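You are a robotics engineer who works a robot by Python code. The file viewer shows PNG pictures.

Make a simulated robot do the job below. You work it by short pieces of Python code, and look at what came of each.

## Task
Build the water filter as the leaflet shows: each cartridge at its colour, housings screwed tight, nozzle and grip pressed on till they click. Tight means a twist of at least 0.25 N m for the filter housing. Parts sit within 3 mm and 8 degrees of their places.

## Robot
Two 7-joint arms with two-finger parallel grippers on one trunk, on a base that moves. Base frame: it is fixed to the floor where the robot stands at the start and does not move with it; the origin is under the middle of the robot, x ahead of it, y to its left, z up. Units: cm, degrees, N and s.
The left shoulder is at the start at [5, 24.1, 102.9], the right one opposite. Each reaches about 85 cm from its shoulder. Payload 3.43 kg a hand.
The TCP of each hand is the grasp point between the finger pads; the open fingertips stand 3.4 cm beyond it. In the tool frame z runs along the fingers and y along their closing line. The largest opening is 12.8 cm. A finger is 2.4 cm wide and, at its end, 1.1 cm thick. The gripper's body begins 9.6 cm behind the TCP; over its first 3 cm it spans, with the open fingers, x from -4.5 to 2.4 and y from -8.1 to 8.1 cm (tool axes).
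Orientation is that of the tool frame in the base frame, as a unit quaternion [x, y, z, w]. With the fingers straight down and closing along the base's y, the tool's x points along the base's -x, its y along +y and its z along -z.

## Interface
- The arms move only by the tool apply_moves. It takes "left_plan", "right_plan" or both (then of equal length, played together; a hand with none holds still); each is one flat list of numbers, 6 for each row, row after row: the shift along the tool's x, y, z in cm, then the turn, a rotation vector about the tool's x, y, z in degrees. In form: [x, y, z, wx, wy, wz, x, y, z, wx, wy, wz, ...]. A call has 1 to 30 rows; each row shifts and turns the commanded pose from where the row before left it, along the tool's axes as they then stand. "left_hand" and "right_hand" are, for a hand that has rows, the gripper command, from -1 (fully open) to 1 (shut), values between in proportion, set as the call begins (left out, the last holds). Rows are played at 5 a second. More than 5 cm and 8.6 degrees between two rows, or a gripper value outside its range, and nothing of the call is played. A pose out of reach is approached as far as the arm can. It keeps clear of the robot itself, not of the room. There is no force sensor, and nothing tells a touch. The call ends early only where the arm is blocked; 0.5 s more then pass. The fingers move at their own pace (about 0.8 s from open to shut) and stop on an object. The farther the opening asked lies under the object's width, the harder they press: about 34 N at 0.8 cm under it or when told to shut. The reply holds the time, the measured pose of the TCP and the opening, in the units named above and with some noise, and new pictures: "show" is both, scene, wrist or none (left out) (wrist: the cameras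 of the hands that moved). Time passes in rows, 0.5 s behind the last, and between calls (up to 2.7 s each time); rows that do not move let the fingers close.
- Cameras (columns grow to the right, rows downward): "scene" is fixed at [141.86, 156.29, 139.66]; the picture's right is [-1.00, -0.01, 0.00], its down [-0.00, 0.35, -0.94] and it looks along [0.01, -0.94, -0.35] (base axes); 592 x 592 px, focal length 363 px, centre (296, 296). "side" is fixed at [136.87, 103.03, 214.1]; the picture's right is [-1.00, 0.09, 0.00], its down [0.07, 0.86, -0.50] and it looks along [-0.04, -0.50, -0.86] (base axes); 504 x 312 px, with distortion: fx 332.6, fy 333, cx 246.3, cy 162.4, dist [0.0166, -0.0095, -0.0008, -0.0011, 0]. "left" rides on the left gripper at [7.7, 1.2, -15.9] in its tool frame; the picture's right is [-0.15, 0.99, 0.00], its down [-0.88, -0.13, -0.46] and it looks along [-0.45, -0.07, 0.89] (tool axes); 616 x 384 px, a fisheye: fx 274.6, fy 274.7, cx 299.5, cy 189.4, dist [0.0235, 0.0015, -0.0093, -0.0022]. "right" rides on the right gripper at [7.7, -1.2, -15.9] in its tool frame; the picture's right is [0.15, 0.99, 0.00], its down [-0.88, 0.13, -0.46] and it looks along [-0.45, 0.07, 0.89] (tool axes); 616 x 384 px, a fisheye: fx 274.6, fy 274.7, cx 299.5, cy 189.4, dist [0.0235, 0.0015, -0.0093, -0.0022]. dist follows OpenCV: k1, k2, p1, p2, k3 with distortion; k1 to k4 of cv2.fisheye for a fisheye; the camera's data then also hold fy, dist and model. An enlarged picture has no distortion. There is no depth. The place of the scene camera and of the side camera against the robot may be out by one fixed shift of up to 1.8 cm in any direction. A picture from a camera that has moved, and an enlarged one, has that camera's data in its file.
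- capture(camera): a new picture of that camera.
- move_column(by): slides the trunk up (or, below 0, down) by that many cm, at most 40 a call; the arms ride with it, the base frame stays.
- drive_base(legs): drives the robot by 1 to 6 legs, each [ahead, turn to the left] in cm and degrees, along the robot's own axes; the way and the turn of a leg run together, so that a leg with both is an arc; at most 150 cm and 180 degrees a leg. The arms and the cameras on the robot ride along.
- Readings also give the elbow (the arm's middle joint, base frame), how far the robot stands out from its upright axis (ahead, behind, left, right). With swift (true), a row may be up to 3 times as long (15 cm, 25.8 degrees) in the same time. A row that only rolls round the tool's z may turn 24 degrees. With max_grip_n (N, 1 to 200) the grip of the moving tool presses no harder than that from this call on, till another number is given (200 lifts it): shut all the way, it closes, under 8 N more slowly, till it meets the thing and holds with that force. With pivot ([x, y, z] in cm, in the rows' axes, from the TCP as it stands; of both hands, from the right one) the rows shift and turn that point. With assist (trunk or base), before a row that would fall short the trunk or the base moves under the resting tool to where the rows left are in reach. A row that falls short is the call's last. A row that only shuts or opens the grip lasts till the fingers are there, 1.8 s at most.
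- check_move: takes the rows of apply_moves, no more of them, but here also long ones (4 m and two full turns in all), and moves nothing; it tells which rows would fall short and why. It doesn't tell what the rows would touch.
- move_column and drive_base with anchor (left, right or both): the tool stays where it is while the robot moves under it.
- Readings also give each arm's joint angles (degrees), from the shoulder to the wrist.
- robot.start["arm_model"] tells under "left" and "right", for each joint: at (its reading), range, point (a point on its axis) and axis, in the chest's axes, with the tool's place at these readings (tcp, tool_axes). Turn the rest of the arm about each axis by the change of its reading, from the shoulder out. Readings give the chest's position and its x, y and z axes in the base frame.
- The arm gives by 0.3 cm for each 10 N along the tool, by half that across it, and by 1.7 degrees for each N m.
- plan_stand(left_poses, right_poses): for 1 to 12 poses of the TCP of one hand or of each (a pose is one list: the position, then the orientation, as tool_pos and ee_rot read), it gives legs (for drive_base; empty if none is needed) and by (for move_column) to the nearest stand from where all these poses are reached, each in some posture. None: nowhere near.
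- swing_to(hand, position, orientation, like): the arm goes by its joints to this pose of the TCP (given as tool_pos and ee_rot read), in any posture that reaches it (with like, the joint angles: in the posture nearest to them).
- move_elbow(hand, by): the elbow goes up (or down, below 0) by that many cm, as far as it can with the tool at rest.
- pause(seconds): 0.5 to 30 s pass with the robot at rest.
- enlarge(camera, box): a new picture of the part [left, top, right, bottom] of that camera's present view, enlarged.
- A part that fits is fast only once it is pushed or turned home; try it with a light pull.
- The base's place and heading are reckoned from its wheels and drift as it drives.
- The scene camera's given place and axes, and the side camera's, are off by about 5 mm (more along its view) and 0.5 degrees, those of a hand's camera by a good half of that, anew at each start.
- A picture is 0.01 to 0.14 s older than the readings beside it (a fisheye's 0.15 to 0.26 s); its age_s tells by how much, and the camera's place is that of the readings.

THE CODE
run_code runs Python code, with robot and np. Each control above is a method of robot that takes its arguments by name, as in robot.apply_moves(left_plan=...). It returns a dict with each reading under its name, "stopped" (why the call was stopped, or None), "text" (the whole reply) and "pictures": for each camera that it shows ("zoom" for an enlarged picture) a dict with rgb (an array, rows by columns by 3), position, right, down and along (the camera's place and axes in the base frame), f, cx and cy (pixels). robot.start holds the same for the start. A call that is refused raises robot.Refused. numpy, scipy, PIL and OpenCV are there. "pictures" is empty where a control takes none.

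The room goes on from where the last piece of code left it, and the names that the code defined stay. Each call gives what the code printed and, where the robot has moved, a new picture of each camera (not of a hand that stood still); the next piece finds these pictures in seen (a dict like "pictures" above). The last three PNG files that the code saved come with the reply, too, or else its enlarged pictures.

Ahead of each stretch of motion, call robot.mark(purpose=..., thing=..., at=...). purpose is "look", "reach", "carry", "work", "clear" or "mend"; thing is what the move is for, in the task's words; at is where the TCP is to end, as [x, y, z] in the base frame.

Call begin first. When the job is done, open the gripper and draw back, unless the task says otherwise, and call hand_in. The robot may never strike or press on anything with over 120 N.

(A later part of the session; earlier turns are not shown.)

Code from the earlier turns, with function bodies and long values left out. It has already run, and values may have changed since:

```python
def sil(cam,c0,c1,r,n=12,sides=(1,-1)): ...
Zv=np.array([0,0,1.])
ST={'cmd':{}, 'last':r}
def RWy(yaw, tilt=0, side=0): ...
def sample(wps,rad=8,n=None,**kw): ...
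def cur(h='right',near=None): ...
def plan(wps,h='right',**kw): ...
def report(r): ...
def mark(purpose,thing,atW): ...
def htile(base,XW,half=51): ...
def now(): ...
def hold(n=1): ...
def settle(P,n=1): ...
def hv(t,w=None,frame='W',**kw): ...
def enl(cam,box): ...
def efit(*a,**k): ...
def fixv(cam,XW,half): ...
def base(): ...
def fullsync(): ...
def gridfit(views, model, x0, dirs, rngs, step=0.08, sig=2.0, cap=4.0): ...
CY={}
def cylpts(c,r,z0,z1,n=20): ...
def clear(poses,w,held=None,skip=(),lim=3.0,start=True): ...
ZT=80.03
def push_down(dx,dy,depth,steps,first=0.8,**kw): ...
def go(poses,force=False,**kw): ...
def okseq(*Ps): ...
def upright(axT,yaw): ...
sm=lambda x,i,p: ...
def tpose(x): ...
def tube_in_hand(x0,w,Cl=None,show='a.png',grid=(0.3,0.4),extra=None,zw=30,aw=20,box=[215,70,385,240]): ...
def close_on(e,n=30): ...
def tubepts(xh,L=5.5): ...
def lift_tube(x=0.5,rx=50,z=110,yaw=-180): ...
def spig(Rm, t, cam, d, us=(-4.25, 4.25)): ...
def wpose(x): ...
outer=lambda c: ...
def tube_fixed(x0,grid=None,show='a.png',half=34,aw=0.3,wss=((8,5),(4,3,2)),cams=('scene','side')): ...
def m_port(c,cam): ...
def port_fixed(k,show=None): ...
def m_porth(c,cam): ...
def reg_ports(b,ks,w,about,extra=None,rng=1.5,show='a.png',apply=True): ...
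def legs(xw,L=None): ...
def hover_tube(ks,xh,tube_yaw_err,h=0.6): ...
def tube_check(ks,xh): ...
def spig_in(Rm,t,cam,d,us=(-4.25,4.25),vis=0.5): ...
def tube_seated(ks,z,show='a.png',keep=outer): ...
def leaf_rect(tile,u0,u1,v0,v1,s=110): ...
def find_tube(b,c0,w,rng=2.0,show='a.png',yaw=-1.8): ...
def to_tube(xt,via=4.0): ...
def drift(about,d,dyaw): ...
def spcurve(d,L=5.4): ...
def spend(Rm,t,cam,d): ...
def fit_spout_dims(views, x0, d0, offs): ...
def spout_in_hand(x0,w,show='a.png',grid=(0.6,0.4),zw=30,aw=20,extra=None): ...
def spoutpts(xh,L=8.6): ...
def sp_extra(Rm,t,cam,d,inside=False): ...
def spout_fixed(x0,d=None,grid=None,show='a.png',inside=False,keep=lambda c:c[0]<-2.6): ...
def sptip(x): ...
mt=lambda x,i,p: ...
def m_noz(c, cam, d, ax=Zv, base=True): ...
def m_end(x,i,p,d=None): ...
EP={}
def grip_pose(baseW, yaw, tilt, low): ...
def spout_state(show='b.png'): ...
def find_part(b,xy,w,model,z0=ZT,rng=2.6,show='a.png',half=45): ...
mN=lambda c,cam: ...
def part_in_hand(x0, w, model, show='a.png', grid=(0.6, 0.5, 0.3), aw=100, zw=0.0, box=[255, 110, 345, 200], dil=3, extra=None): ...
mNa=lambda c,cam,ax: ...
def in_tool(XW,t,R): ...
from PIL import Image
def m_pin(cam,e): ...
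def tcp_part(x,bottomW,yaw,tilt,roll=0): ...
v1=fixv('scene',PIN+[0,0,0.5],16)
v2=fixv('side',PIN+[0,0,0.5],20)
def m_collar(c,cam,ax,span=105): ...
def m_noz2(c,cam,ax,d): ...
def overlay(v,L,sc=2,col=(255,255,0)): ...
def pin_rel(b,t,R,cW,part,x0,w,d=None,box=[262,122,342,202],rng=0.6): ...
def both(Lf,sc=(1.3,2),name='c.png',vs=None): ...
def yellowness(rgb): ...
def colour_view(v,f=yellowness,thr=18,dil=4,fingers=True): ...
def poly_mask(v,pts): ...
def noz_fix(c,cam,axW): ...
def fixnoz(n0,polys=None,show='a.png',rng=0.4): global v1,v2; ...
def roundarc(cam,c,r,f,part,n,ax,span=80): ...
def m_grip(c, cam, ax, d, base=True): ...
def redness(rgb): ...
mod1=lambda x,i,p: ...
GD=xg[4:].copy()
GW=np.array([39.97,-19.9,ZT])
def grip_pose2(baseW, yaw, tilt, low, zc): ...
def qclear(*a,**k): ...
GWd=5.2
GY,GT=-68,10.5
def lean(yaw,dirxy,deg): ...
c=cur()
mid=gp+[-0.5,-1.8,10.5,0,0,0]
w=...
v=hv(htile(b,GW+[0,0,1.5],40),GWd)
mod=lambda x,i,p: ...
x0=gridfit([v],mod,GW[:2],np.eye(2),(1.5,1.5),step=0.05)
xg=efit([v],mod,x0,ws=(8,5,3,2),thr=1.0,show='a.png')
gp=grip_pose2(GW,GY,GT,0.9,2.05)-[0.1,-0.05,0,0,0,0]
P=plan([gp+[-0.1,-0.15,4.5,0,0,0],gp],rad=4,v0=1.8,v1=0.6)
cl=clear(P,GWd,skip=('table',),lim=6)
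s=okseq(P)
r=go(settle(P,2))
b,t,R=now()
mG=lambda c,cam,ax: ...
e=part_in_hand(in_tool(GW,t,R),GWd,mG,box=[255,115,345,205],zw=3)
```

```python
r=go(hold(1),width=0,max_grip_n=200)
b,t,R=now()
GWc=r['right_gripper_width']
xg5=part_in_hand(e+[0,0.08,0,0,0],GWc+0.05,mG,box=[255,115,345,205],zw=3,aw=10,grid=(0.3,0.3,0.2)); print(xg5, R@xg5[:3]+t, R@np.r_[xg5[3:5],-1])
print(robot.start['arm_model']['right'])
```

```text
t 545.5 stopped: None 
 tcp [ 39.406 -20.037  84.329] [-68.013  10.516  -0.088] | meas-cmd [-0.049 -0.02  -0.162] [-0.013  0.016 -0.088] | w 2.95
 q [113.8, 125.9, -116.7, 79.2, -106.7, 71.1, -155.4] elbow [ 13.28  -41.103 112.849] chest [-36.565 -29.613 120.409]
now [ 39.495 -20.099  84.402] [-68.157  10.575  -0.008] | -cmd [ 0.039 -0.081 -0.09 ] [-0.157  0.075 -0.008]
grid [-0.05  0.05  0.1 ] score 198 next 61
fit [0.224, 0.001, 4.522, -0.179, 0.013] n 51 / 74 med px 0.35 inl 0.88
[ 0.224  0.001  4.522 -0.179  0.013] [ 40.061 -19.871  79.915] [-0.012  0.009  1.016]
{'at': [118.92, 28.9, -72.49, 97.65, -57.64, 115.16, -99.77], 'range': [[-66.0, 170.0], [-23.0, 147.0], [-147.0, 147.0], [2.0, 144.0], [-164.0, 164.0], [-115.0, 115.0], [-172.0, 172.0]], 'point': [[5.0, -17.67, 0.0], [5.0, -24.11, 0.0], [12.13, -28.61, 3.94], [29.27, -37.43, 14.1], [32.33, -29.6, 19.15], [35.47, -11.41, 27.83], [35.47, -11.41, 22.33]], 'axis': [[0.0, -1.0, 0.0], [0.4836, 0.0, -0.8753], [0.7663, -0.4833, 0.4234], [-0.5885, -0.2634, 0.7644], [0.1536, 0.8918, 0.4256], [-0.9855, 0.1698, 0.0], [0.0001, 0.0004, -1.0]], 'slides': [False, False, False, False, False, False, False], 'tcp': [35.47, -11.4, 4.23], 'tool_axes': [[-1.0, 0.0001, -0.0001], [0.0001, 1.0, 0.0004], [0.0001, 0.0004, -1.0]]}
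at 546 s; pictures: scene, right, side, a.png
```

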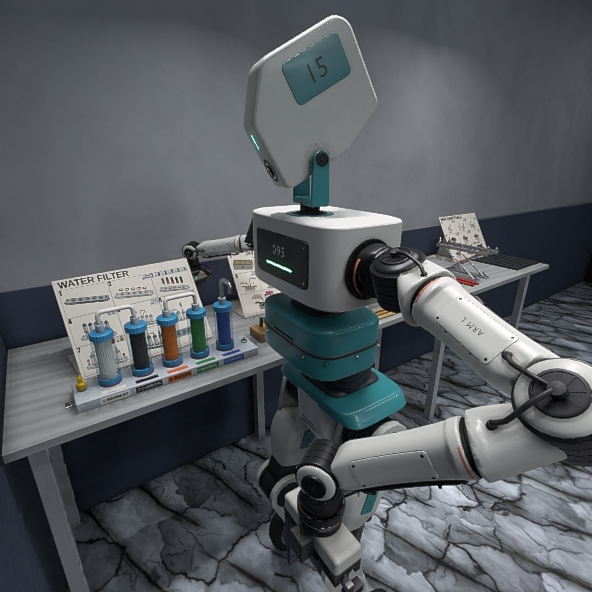

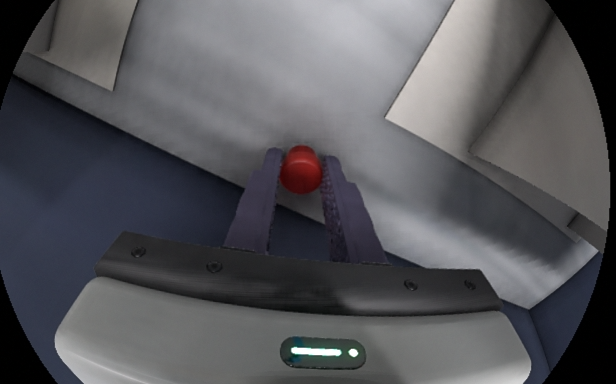

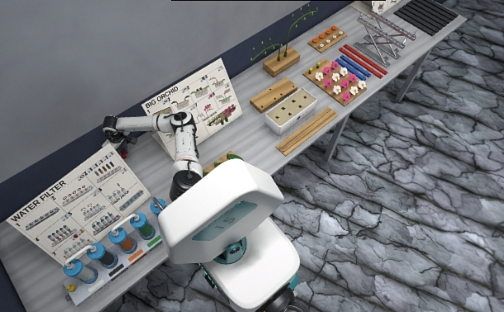

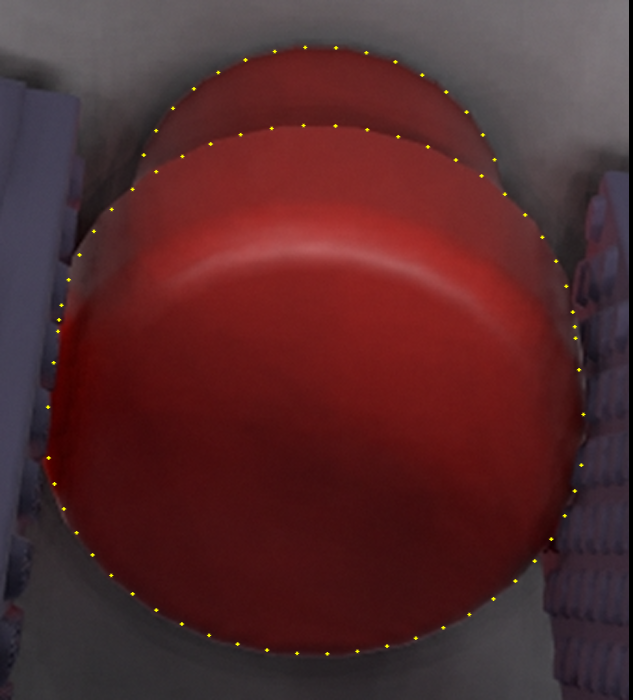

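```python
HG=np.vstack([cylpts((-0.1,0),1.6,3.1,1.6),cylpts((0.15,0),1.25,4.75,3.0)])
CY.pop('grip',None)
c=cur(); PIN2=np.array([0.02,-23.8,84.78])
park=np.array([15,-28.5,98,-72,10.5,0])
w=[c+[-0.1,-0.3,5,0,0,0],[38.3,-24.3,100.5,-72,10.5,0],[24,-27,101,-78,10.5,0],park]
P=plan(w,rad=8,v0=1.3,vmax=4.8); print(np.round(P,1))
cl=clear(P,GWc,held=HG,skip=('table',),lim=6); print(okseq(P))
pp=tcp_part(xg5,[0.02,-23.8,83.6],0,10.3); print(pp)
for back in (20,25,30,35):
    sh=np.array([0,back,0,0,0,0])
    A=np.array([park+sh*f for f in (0.25,0.5,0.75,1)])
    B=sample([park+sh,pp+sh+[1,-2,6,-6,0,0],pp+sh+[0,0,2,0,0,0]],rad=4)
    print(back,okseq(P,A,B,[pp+sh+[0,0,-1,0,0,0]]),'| yaw+8',okseq(P,A,B,[pp+sh+[0,0,-1,8,0,0]]))
```

```text
[[ 39.4 -20.1  85.7 -68.   10.5  -0. ]
 [ 39.3 -20.5  88.4 -68.3  10.5  -0. ]
 [ 39.  -21.5  92.5 -69.2  10.5  -0. ]
 [ 38.4 -23.   96.8 -70.8  10.5  -0. ]
 [ 35.4 -24.6  99.9 -73.   10.5  -0. ]
 [ 31.  -25.7 100.8 -75.   10.5   0. ]
 [ 26.4 -26.5 100.6 -76.1  10.5   0. ]
 [ 21.9 -27.3 100.  -75.6  10.5   0. ]
 [ 18.2 -28.   99.  -74.   10.5   0. ]
 [ 15.9 -28.3  98.3 -72.6  10.5   0. ]
 [ 15.  -28.5  98.  -72.   10.5   0. ]]
clearance {'wall': (2.2, [39.5, -20.0, 84.5, -68.0]), 'filter leaflet': (2.0, [36.9, -23.8, 98.4, -71.9]), 'orchid leaflet': (4.8, [36.9, -23.8, 98.4, -71.9])}
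FAIL at [ 21.9 -27.3 100.  -75.6]:  row 8, 9, 10, 11 (row 8: joint 2, 6 at its end (1 is at the shoulder); short by 4.1 cm and 0.0 degrees; another posture of the arm reaches th
[  0.021 -24.389  88.089   0.     10.3     0.   ]
20 FAIL at [ 21.9 -27.3 100.  -75.6]:  row 8, 9, 10, 11 (row 8: joint 2, 6 at its end (1 is at the shoulder); short by 4.1 cm and 0.0 degrees; another posture of the arm reaches th | yaw+8 FAIL at [ 21.9 -27.3 100.  -75.6]:  row 8, 9, 10, 11 (row 8: joint 2, 6 at its end (1 is at the shoulder); short by 4.1 cm and 0.0 degrees; another posture of the arm reaches th
25 FAIL at [ 21.9 -27.3 100.  -75.6]:  row 8, 9, 10, 11, 12, 13 (row 8: joint 2, 6 at its end (1 is at the shoulder); short by 4.1 cm and 0.0 degrees; another posture of the arm re | yaw+8 FAIL at [ 21.9 -27.3 100.  -75.6]:  row 8, 9, 10, 11, 12, 13 (row 8: joint 2, 6 at its end (1 is at the shoulder); short by 4.1 cm and 0.0 degrees; another posture of the arm re
30 FAIL at [ 21.9 -27.3 100.  -75.6]:  row 8, 9, 10, 11, 12 (row 8: joint 2, 6 at its end (1 is at the shoulder); short by 4.1 cm and 0.0 degrees; another posture of the arm reache | yaw+8 FAIL at [ 21.9 -27.3 100.  -75.6]:  row 8, 9, 10, 11, 12 (row 8: joint 2, 6 at its end (1 is at the shoulder); short by 4.1 cm and 0.0 degrees; another posture of the arm reache
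35 FAIL at [ 21.9 -27.3 100.  -75.6]:  row 8, 9, 10, 11, 12 (row 8: joint 2, 6 at its end (1 is at the shoulder); short by 4.1 cm and 0.0 degrees; another posture of the arm reache | yaw+8 FAIL at [ 21.9 -27.3 100.  -75.6]:  row 8, 9, 10, 11, 12 (row 8: joint 2, 6 at its end (1 is at the shoulder); short by 4.1 cm and 0.0 degrees; another posture of the arm reache
at 546 s; pictures: scene, side
```

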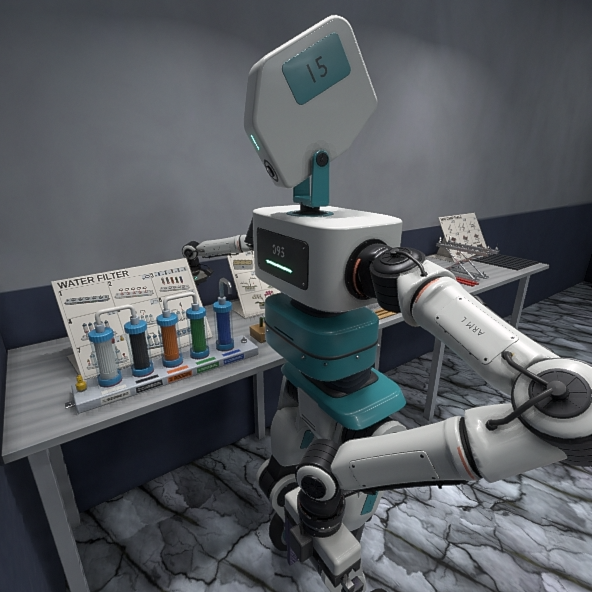

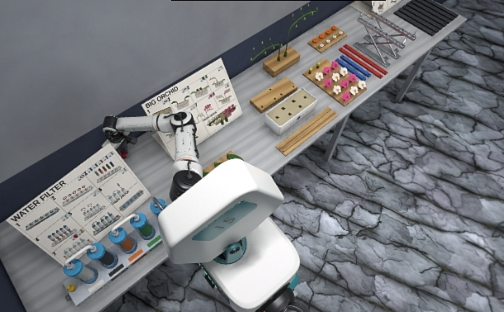

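```python
park=np.array([30.5,-26.3,101.5,-74,10.5,0])
w=[c+[-0.1,-0.3,5,0,0,0],[38.3,-24.3,100.5,-71,10.5,0],park]
P=plan(w,rad=8,v0=1.3,vmax=4.8); print(np.round(P,1))
cl=clear(P,GWc,held=HG,skip=('table',),lim=6); print(okseq(P))
clear([park],GWc,held=HG,lim=9,start=False)
def way_in(p0,pp,sh=0): return sample([p0+sh,np.r_[12,-28,98,-38,10.5,0]+sh,pp+sh+[0.8,-1.0,5.5,-4,0,0],pp+sh+[0,0,2,0,0,0]],rad=6)
clear(way_in(park,pp),GWc,held=HG,lim=6,start=False)
for back in (22,26,30,34):
    sh=np.array([back*0.036,back,0,0,0,0])
    A=np.array([park+sh*f for f in (0.25,0.5,0.75,1)])
    B=way_in(park,pp,sh)
    print(back,len(B),okseq(P,A,B,[pp+sh+[0,0,-1,0,0,0]]),'| yaw+8',okseq(P,A,B,[pp+sh+[0,0,-1,8,0,0]]),'| yaw+14',okseq(P,A,B,[pp+sh+[0,0,-1,14,0,0]]))
```

```text
[[ 39.4 -20.1  85.7 -68.   10.5  -0. ]
 [ 39.3 -20.5  88.2 -68.2  10.5  -0. ]
 [ 39.1 -21.3  91.9 -68.8  10.5  -0. ]
 [ 38.7 -22.7  96.  -69.8  10.5  -0. ]
 [ 36.5 -24.3  99.4 -71.4  10.5  -0. ]
 [ 33.5 -25.5 100.9 -72.8  10.5  -0. ]
 [ 31.4 -26.1 101.4 -73.7  10.5  -0. ]
 [ 30.5 -26.3 101.5 -74.   10.5   0. ]]
clearance {'wall': (2.2, [39.5, -20.0, 84.5, -68.0]), 'filter leaflet': (2.0, [37.6, -23.5, 97.7, -70.6]), 'orchid leaflet': (4.6, [37.6, -23.5, 97.7, -70.6])}
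OK
clearance {'filter leaflet': (5.5, [30.5, -26.3, 101.5, -74.0]), 'orchid leaflet': (7.2, [30.5, -26.3, 101.5, -74.0])}
clearance {'filter leaflet': (5.7, [29.2, -26.4, 101.2, -71.4]), 'leaves': (3.8, [4.6, -26.3, 95.1, -15.5]), 'H5': (2.2, [0.0, -24.4, 90.1, 0.0]), 'SP': (4.1, [0.0, -24.4, 90.1, 0.0]), 'pin5': (3.2, [0.0, -24.4, 90.1, 0.0]), 'manifold': (2.2, [0.0, -24.4, 90.1, 0.0]), 'table': (5.1, [0.0, -24.4, 90.1, 0.0])}
22 12 OK | yaw+8 OK | yaw+14 OK
26 12 OK | yaw+8 OK | yaw+14 OK
30 12 OK | yaw+8 OK | yaw+14 OK
34 12 OK | yaw+8 OK | yaw+14 OK
at 546 s; pictures: scene, side
```

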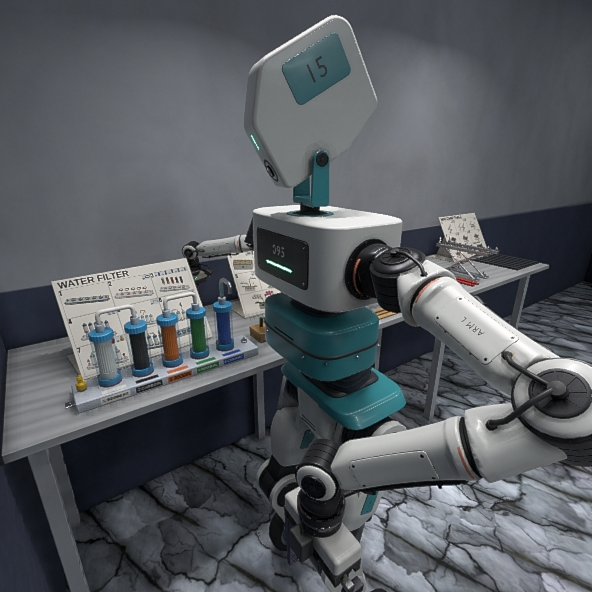

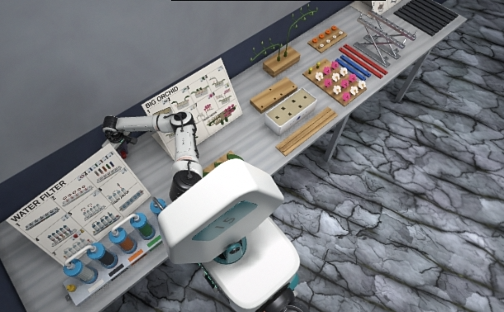

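```python
park=np.array([31,-26.3,102,-74,10.5,0])
w=[c+[-0.1,-0.3,5,0,0,0],[38.5,-24.3,101.7,-71,10.5,0],park]
P=plan(w,rad=7,v0=1.3,vmax=4.8)
cl=clear(P,GWc,held=HG,skip=('table',),lim=6)
sh=np.array([30*0.036,30,0,0,0,0]); A=np.array([park+sh*f for f in np.linspace(0.125,1,8)]); s=okseq(P,A); print(s)
assert s=='OK' and min(v[0] for v in cl.values())>=2.1
mark('carry','grip',park)
r=go(P)
b,t,R=now()
xg6=part_in_hand(xg5,GWc+0.05,mG,box=[255,115,345,205],zw=3,aw=10,grid=(0.3,0.3,0.2)); print(xg6-xg5)
```

```text
clearance {'wall': (2.2, [39.5, -20.0, 84.5, -68.0]), 'filter leaflet': (2.3, [39.1, -21.3, 92.1, -68.8]), 'orchid leaflet': (4.7, [38.0, -23.4, 98.2, -70.4])}
OK
t 547.6 stopped: None 
 tcp [ 31.02  -26.291 101.959] [-73.845  10.307  -0.09 ] | meas-cmd [ 0.02   0.009 -0.041] [ 0.155 -0.193 -0.09 ] | w 2.95
 q [102.0, 141.3, -80.9, 106.8, -100.7, 99.9, -145.6] elbow [  7.728 -48.537 115.819] chest [-36.511 -29.567 120.279]
now [ 31.159 -26.369 101.985] [-73.899  10.432  -0.052] | -cmd [ 0.159 -0.069 -0.015] [ 0.101 -0.068 -0.052]
grid [-0. -0. -0.] score 203 next 38
fit [0.213, -0.009, 4.535, -0.177, 0.012] n 51 / 74 med px 0.25 inl 0.88
[-0.011 -0.01   0.013  0.002 -0.   ]
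at 548 s; pictures: scene, right, side, a.png
```

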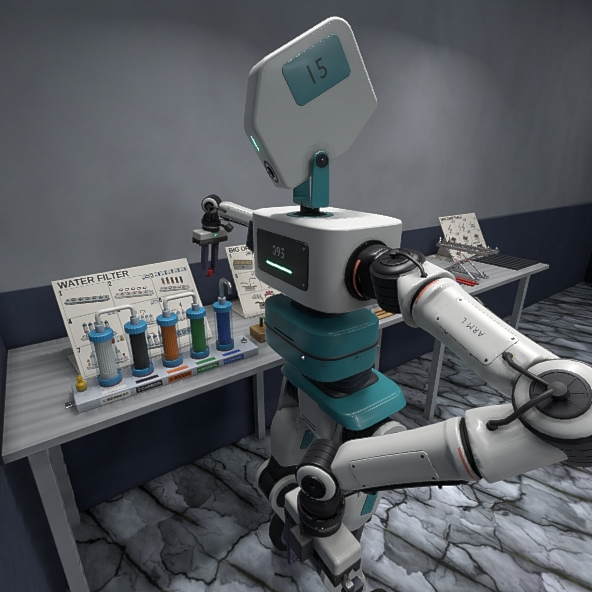

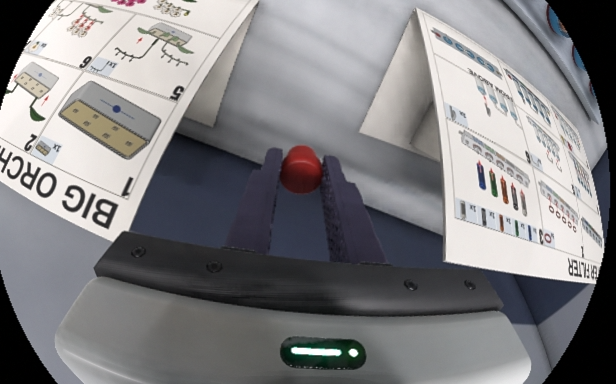

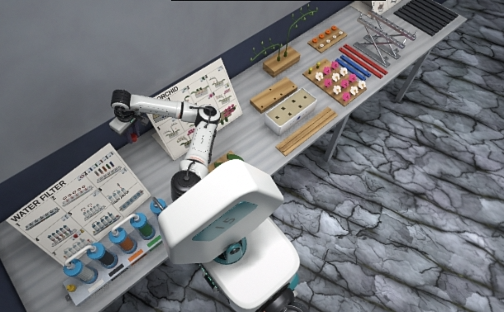

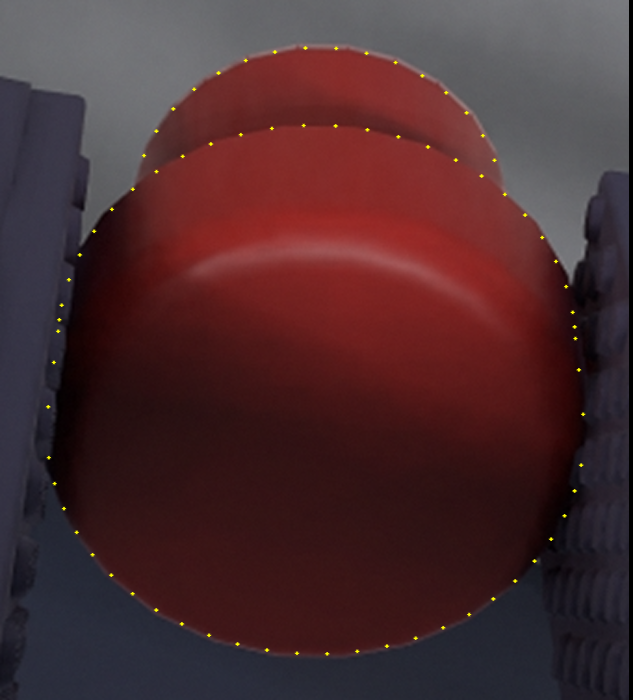

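```python
def fixgrip(g0,axW,rng=(0.5,0.5,0.5),show='a.png',half=(14,16),step=0.07):
    global v1,v2
    v1=fixv('scene',np.array(g0)+[0,0,1.3],half[0]); v2=fixv('side',np.array(g0)+[0,0,1.3],half[1])
    vs=[colour_view(v1,redness,18),colour_view(v2,redness,18)]
    mod=lambda x,i,p:m_grip(x,p['position'],axW,GD)
    n=gridfit(vs,mod,g0,np.eye(3),rng,step=step)
    return efit(vs,mod,n,ws=(4,3,2),thr=1.0,show=show)
gk0=R@xg6[:3]+t; gf0=fixgrip(gk0,Zv,rng=(0.8,0.8,0.8),show='b.png'); print('fixed - kin',gf0-gk0)
mark('carry','grip',park)
r0=ST['last']
r=robot.drive_base(legs=[[-29.5,0]],anchor='right')
print(r['text'][:900]); report(r); fullsync(); print(cur(),base())
b,t,R=now()
```

```text
grid [-0.24  0.11  0.11] score 322 next 224
fit [31.537, -26.105, 97.597] n 90 / 148 med px 0.41 inl 0.84
fixed - kin [-0.213  0.106  0.111]
t: 554.1
left_tool_pos: [110.96, 101.39, 76.02]
left_ee_rot: [-0.336, 0.942, -0.001, 0.0]
left_gripper_width: 12.81
left_joint angles: [67.4, 75.5, -112.0, 123.0, -122.5, 58.2, -121.7]
left_elbow: [87.0, 107.72, 115.96]
right_tool_pos: [180.27, 27.61, 101.94]
right_ee_rot: [0.28, 0.956, -0.026, 0.088]
right_gripper_width: 2.95
right_joint angles: [100.9, 93.2, -92.0, 81.3, -101.1, 93.4, -121.2]
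right_elbow: [149.26, 18.25, 120.63]
trunk travel left (down, up): [-37.7, 2.4]
robot x, y, heading: [110.39, 57.73, 39.0]
stands out: [41.5, 28.0, 60.3, 70.4]
chest position: [110.31, 57.72, 120.64]
chest axes: [[0.7745, 0.6325, 0.0004], [-0.6325, 0.7745, 0.0], [-0.0003, -0.0002, 1.0]]
t 554.1 stopped: None 
 tcp [ 30.978 -27.159 101.929] [-73.851  10.526  -0.025] | meas-cmd [-0.022 -0.859 -0.071] [ 0.149  0.026 -0.025] | w 2.95
 q [100.9, 93.2, -92.0, 81.3, -101.1, 93.4, -121.2] elbow [ 17.593 -56.655 120.619] chest [-37.761 -59.96  120.629]
[ 30.967 -27.111 101.967 -73.874  10.527  -0.014] (array([-37.761, -59.96 ]), np.float64(-1.966901619354572))
now [ 30.956 -27.063 102.005] [-73.833  10.541  -0.011] | -cmd [-0.011  0.048  0.038] [0.04  0.014 0.004]
at 554 s; pictures: scene, right, left, side, b.png
```

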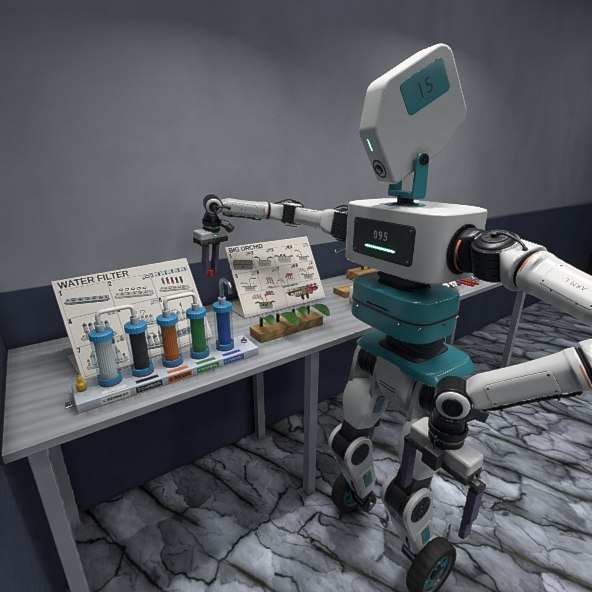

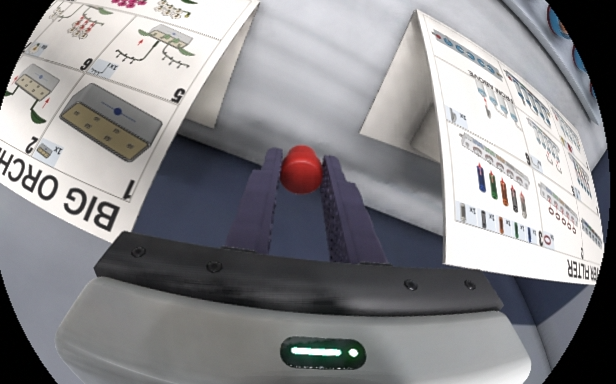

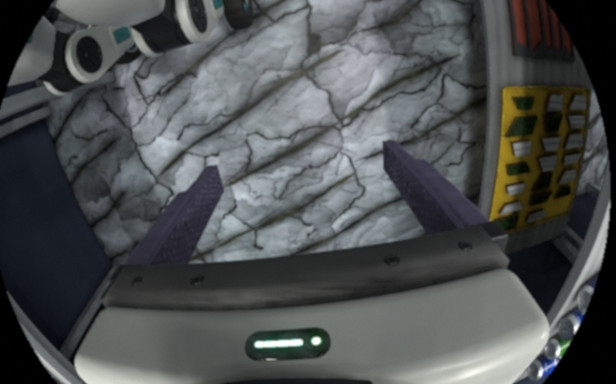

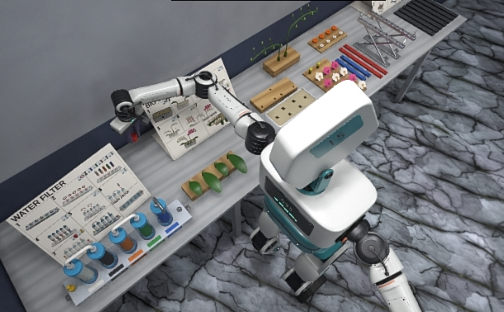

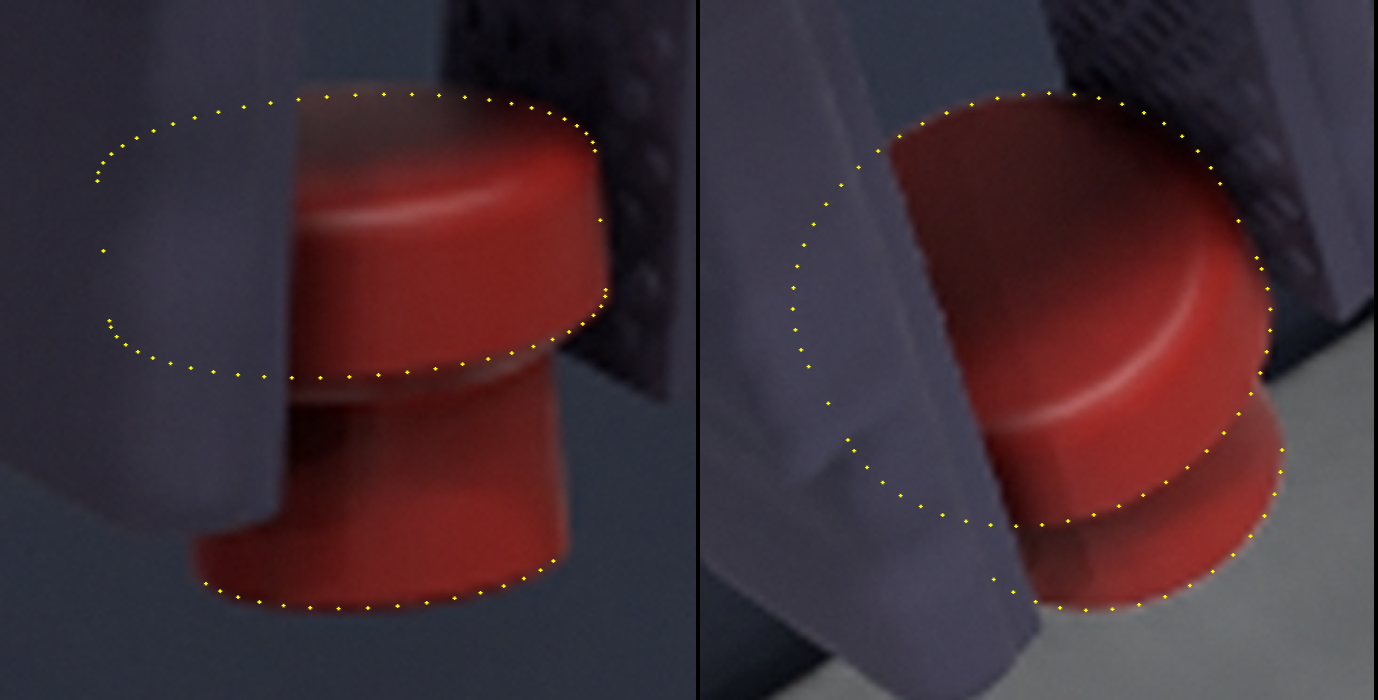

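```python
gk=R@xg6[:3]+t; gf=fixgrip(gf0,Zv,rng=(0.6,0.6,0.5),show='b.png'); print('fixed - kin',gf-gk, 'moved',gf-gf0)
drift(gk,gf-gk,0)
c=cur(); print(c)
tl_=upright(np.r_[xg6[3:5],-1],0); print('upright',tl_)
hov=tcp_part(xg6,PIN2+[0,0,0.85],0,10.3,0); print(hov)
P=plan([[13,-27.8,98.5,-38,10.5,0],hov+[0.6,-0.9,4,-4,0,0],hov],rad=6,v0=1.8,v1=0.7); print(np.round(P,1))
cl=clear(P,GWc,held=HG,lim=6); print(okseq(P,[hov-[0,0,3.2,0,0,0]]))
```

```text
grid [-0.04 -0.18 -0.01] score 348 next 248
fit [31.516, -26.308, 97.557] n 97 / 148 med px 0.51 inl 0.82
fixed - kin [-0.038  0.592  0.049] moved [-0.021 -0.202 -0.04 ]
base (array([-37.8  , -59.368]), np.float64(-1.966901619354572))
[ 30.929 -26.519 101.967 -73.874  10.527  -0.014]
upright [10.026  0.714]
[  0.011 -24.401  90.13    0.     10.3     0.   ]
[[ 29.4 -26.6 101.7 -70.9  10.5  -0. ]
 [ 26.7 -26.8 101.2 -65.4  10.5  -0. ]
 [ 22.7 -27.1 100.4 -57.5  10.5  -0. ]
 [ 18.8 -27.4  99.6 -49.6  10.5  -0. ]
 [ 15.  -27.6  98.8 -41.6  10.5  -0. ]
 [ 11.5 -27.4  97.9 -33.7  10.5  -0. ]
 [  8.5 -26.9  96.9 -25.7  10.4   0. ]
 [  5.6 -26.3  95.9 -17.8  10.4   0. ]
 [  2.8 -25.7  94.7  -9.9  10.3   0. ]
 [  0.9 -25.   92.7  -3.7  10.3   0. ]
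 [  0.1 -24.5  90.8  -0.7  10.3   0. ]
 [  0.  -24.4  90.1   0.   10.3   0. ]]
clearance {'filter leaflet': (5.9, [28.1, -26.7, 101.4, -68.2]), 'leaves': (4.2, [1.8, -25.4, 93.7, -6.8]), 'H5': (2.3, [0.0, -24.4, 90.1, 0.0]), 'SP': (4.1, [0.0, -24.4, 90.1, 0.0]), 'pin5': (3.2, [0.0, -24.4, 90.1, 0.0]), 'manifold': (2.2, [0.0, -24.4, 90.1, 0.0]), 'table': (5.2, [0.0, -24.4, 90.1, 0.0])}
OK
at 554 s; pictures: scene, side, b.png
```

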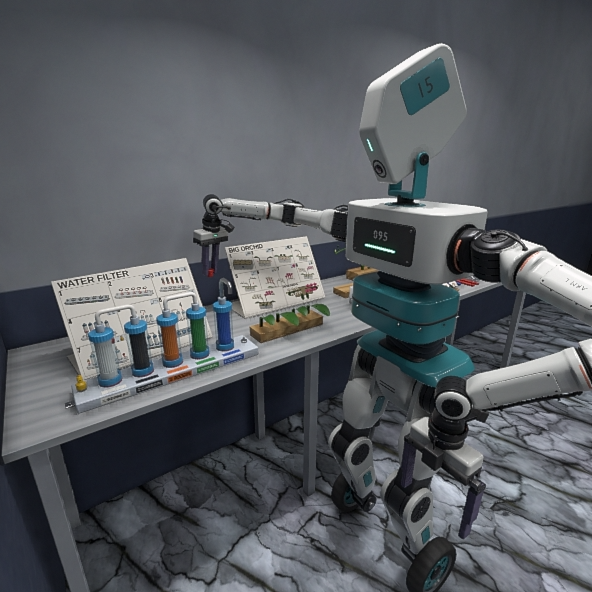

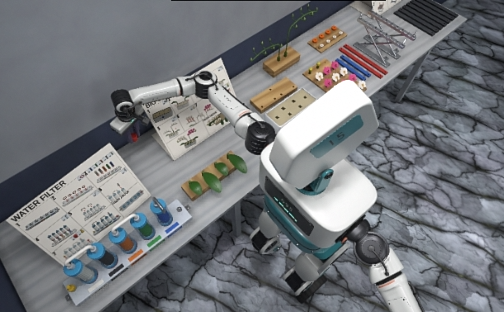

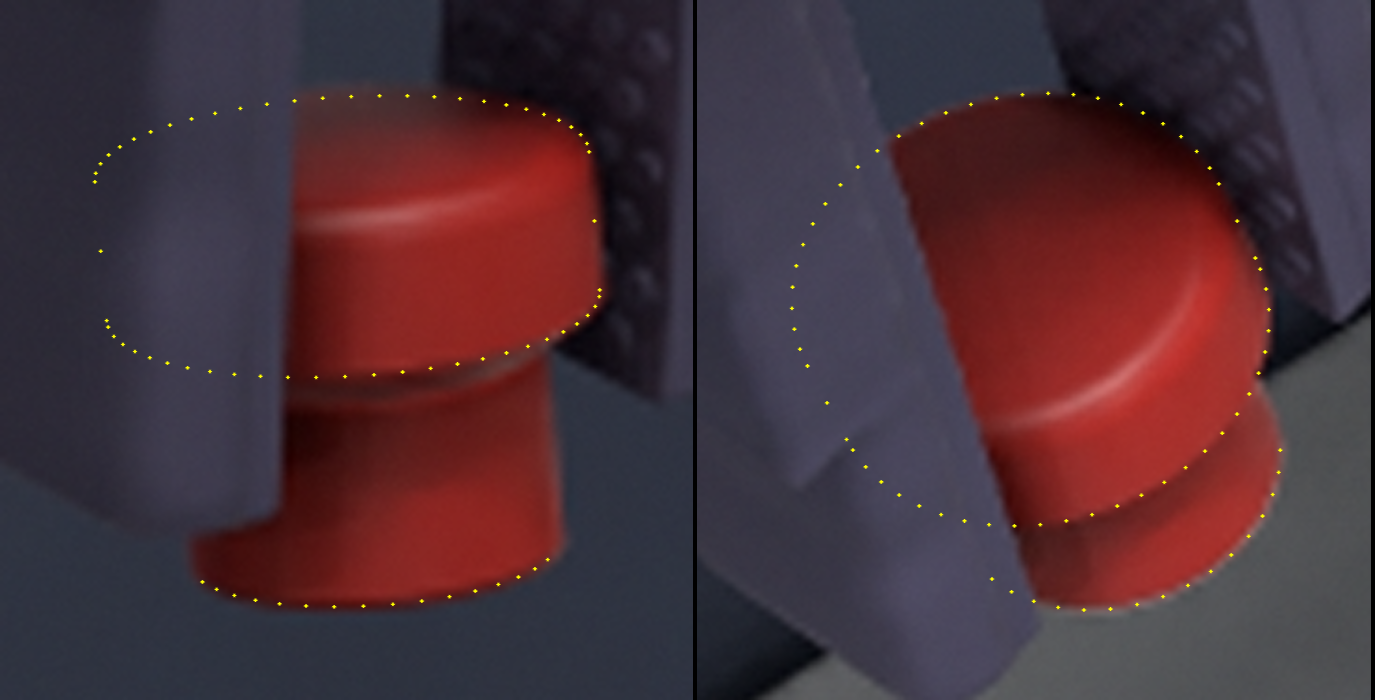

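```python
PV0=[fixv('scene',PIN2+[0,0,0.5],14),fixv('side',PIN2+[0,0,0.5],16)]
mark('carry','grip',hov)
r=go(settle(P,2))
b,t,R=now()
tl=enl('right',[262,122,342,202]); Image.fromarray(tl['rgb']).save('a.png')
v1=fixv('scene',PIN2+[0,0,1],14); v2=fixv('side',PIN2+[0,0,1],18)
Image.fromarray(v1['rgb']).save('b.png'); Image.fromarray(v2['rgb']).save('c.png')
```

```text
t 557.7 stopped: None 
 tcp [ -0.16  -24.379  90.229] [-0.166 10.085 -0.222] | meas-cmd [-0.171  0.023  0.099] [-0.166 -0.215 -0.222] | w 2.95
 q [84.0, 85.6, -99.8, 127.3, -107.2, 70.2, -137.1] elbow [ 17.708 -51.653 120.289] chest [-37.723 -59.25  120.909]
now [ -0.083 -24.46   90.244] [-0.239 10.265 -0.097] | -cmd [-0.094 -0.059  0.113] [-0.239 -0.035 -0.097]
at 558 s; pictures: scene, right, side, a.png, b.png, c.png
```

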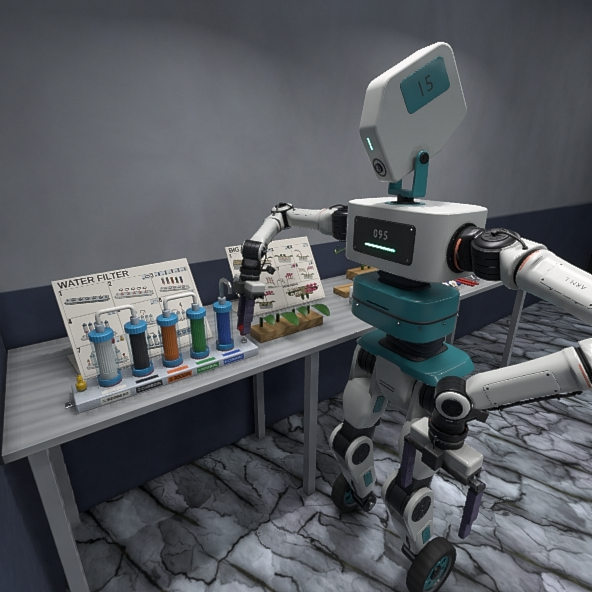

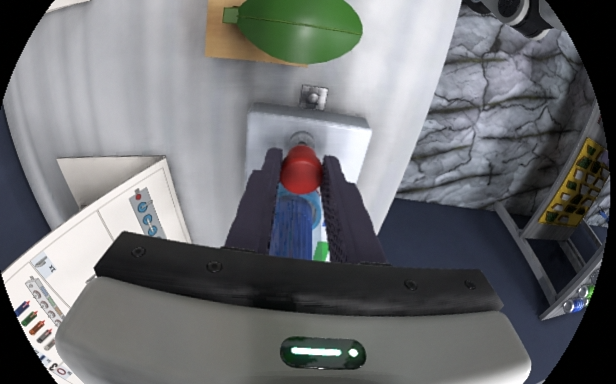

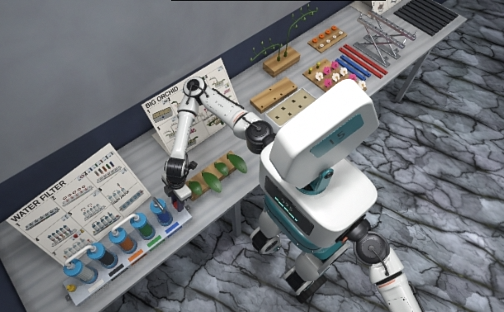

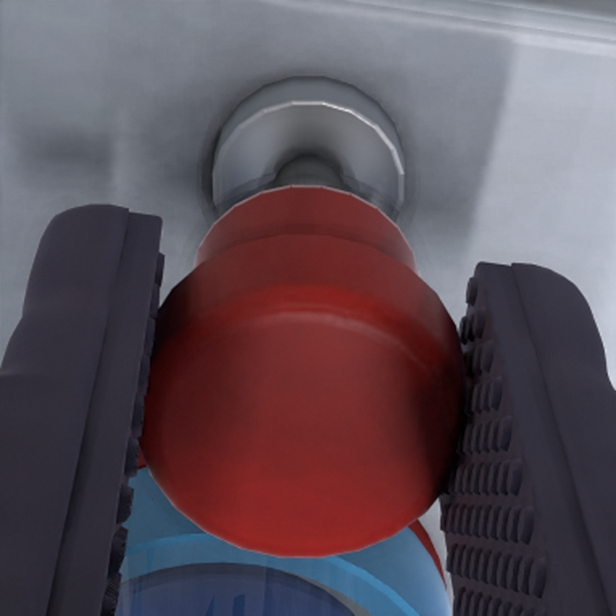

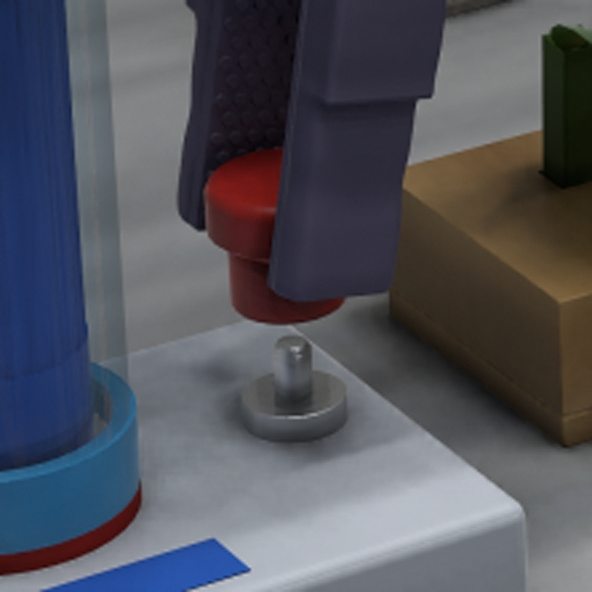

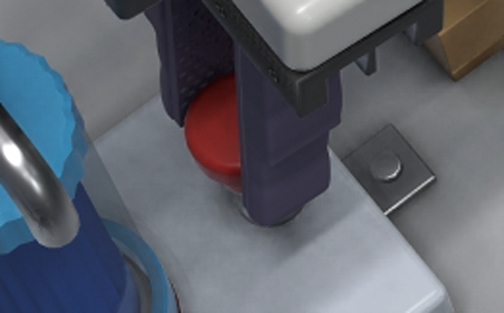

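```python
mod=lambda x,i,p:m_end(x,i,p,EP[-1][3:])[:2]+[sil(p['position'],np.array(x)+Zv*0.75,np.array(x)+Zv*1.5,0.397,5)]
pf2=efit(PV0,mod,EP[-1][:3],ws=(4,3,2),thr=1.0,show=None,prior=lambda x:(x-EP[-1][:3])*2)
axW2=R@np.r_[xg6[3:5],-1]; axW2/=np.linalg.norm(axW2); print(axW2)
gf1=fixgrip(R@xg6[:3]+t,axW2,rng=(0.4,0.4,0.4),step=0.05,show='b.png'); relF=gf1-pf2-[0,0,0.625]; print('fixed rel',relF)
cW2=np.array([0.02,-23.8,83.62])
tl=enl('right',[262,122,342,202]); vh=hv(tl,GWc,'T',dil=2); axT=R.T@Zv
xg7=efit([vh],lambda x,i,p:mG(x[:3],p['position'],[x[3],x[4],-1]),xg6,ws=(5,3,2),thr=1.0,prior=lambda x:np.r_[(x[3:]-xg6[3:])*10,(x[2]-xg6[2])*3]); print(xg7-xg6)
c0=xg7[:3]-R.T@relF; mod=lambda x,i,p:m_collar(x,p['position'],axT,span=95)[:2]
c1=gridfit([vh],mod,c0,(R.T@np.eye(3)[:2].T).T,(0.3,0.3),step=0.02)
xc=efit([vh],mod,c1,ws=(4,3,2),thr=1.0,show='a.png',prior=lambda x:np.r_[((x-c0)@axT)*300])
relH=R@(xg7[:3]-xc); print('hand rel',relH)
```

```text
fit [0.019, -23.803, 82.996] n 94 / 96 med px 0.34 inl 0.86
[-0.014 -0.004  1.   ]
grid [0.05 0.1  0.05] score 262 next 210
fit [0.025, -23.742, 85.772] n 74 / 148 med px 0.45 inl 0.78
fixed rel [0.006 0.061 2.151]
fit [0.216, -0.006, 4.504, -0.173, 0.013] n 51 / 74 med px 0.34 inl 0.90
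[ 0.003  0.003 -0.031  0.004  0.   ]
grid [0.02 0.06] score 169 next 50
fit [0.574, -0.008, 6.625] n 44 / 44 med px 0.81 inl 0.64
hand rel [-0.006 -0.026  2.151]
at 558 s; pictures: b.png, a.png
```

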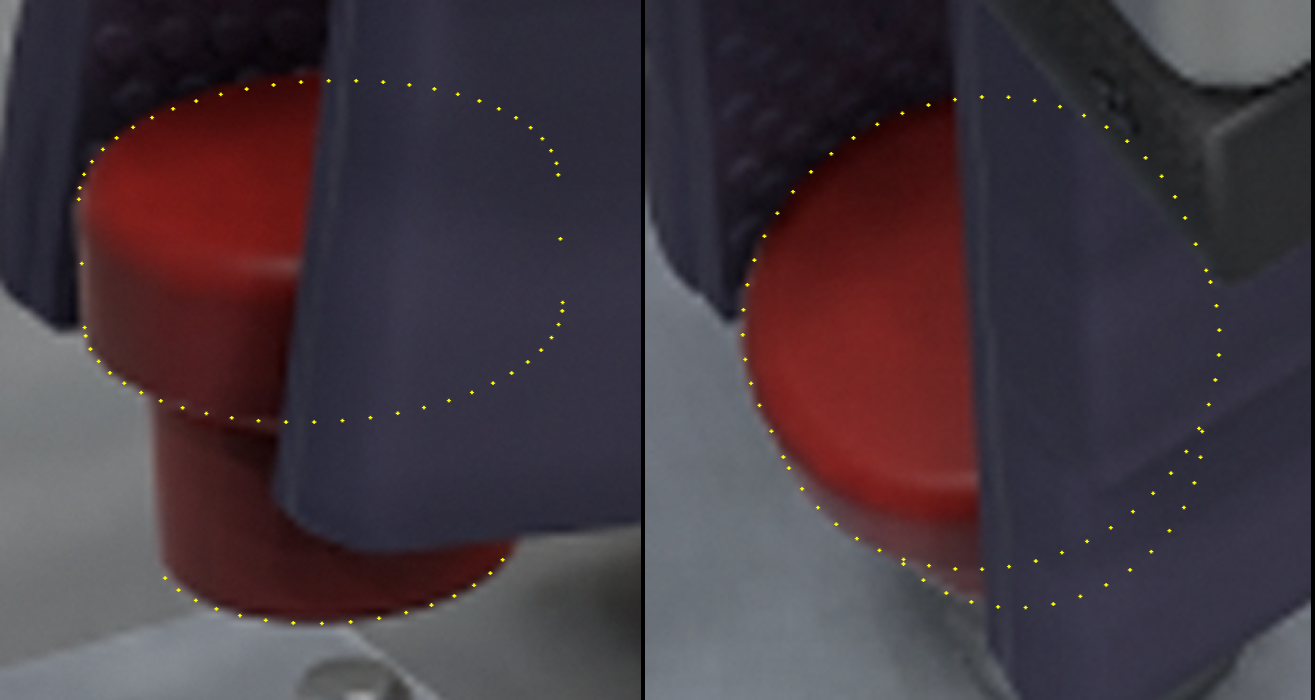

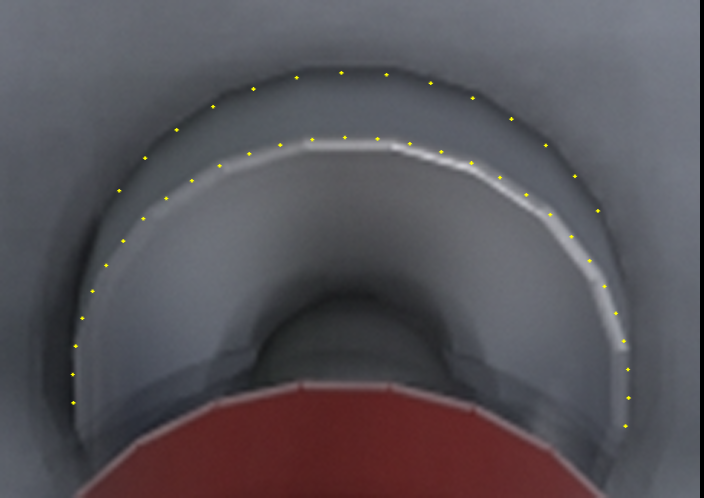

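```python
HOV2=dict(c=cur(),t=t.copy(),g=gf1.copy())
mark('carry','grip',cur()+[0,0,-1.5,0,0,0])
r=push_down(0,-0.02,1.5,[0.3,0.58,0.82,1,1],first=1)
b,t,R=now(); print('moved',t-HOV2['t'])
gf2=fixgrip(gf1+(t-HOV2['t']),axW2,rng=(0.3,0.3,0.5),step=0.05,show='b.png'); print('fixed rel',gf2-pf2-[0,0,0.625])
def grip_in_hand():
    tl=enl('right',[262,122,342,202]); vh=hv(tl,GWc,'T',dil=2); Image.fromarray(tl['rgb']).save('c.png')
    return efit([vh],lambda x,i,p:mG(x[:3],p['position'],[x[3],x[4],-1]),xg7,ws=(8,5,3,2),thr=1.0,show='a.png',prior=lambda x:np.r_[(x[3:]-xg7[3:])*5,(x[2]-xg7[2])*3])
print(grip_in_hand()-xg7)
```

```text
t 559.0 stopped: None 
 tcp [ -0.129 -24.313  88.629] [-0.166 10.085 -0.222] | meas-cmd [-0.14   0.109 -0.001] [-0.166 -0.215 -0.222] | w 2.95
 q [82.0, 84.9, -100.9, 126.5, -109.3, 67.9, -136.4] elbow [ 17.345 -51.521 119.849] chest [-37.723 -59.25  120.909]
went down 1.5999999999999943 of 1.5
now [ -0.054 -24.374  88.777] [-0.258 10.175 -0.086] | -cmd [-0.066  0.047  0.147] [-0.258 -0.125 -0.086]
moved [ 0.029  0.086 -1.466]
grid [-0.1  -0.1   0.05] score 259 next 212
fit [0.036, -23.764, 84.294] n 74 / 148 med px 0.43 inl 0.81
fixed rel [0.017 0.039 0.673]
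fit [0.232, -0.017, 4.454, -0.174, 0.015] n 50 / 74 med px 0.33 inl 0.78
[ 0.016 -0.011 -0.05  -0.001  0.002]
at 559 s; pictures: scene, right, side, b.png, c.png, a.png
```

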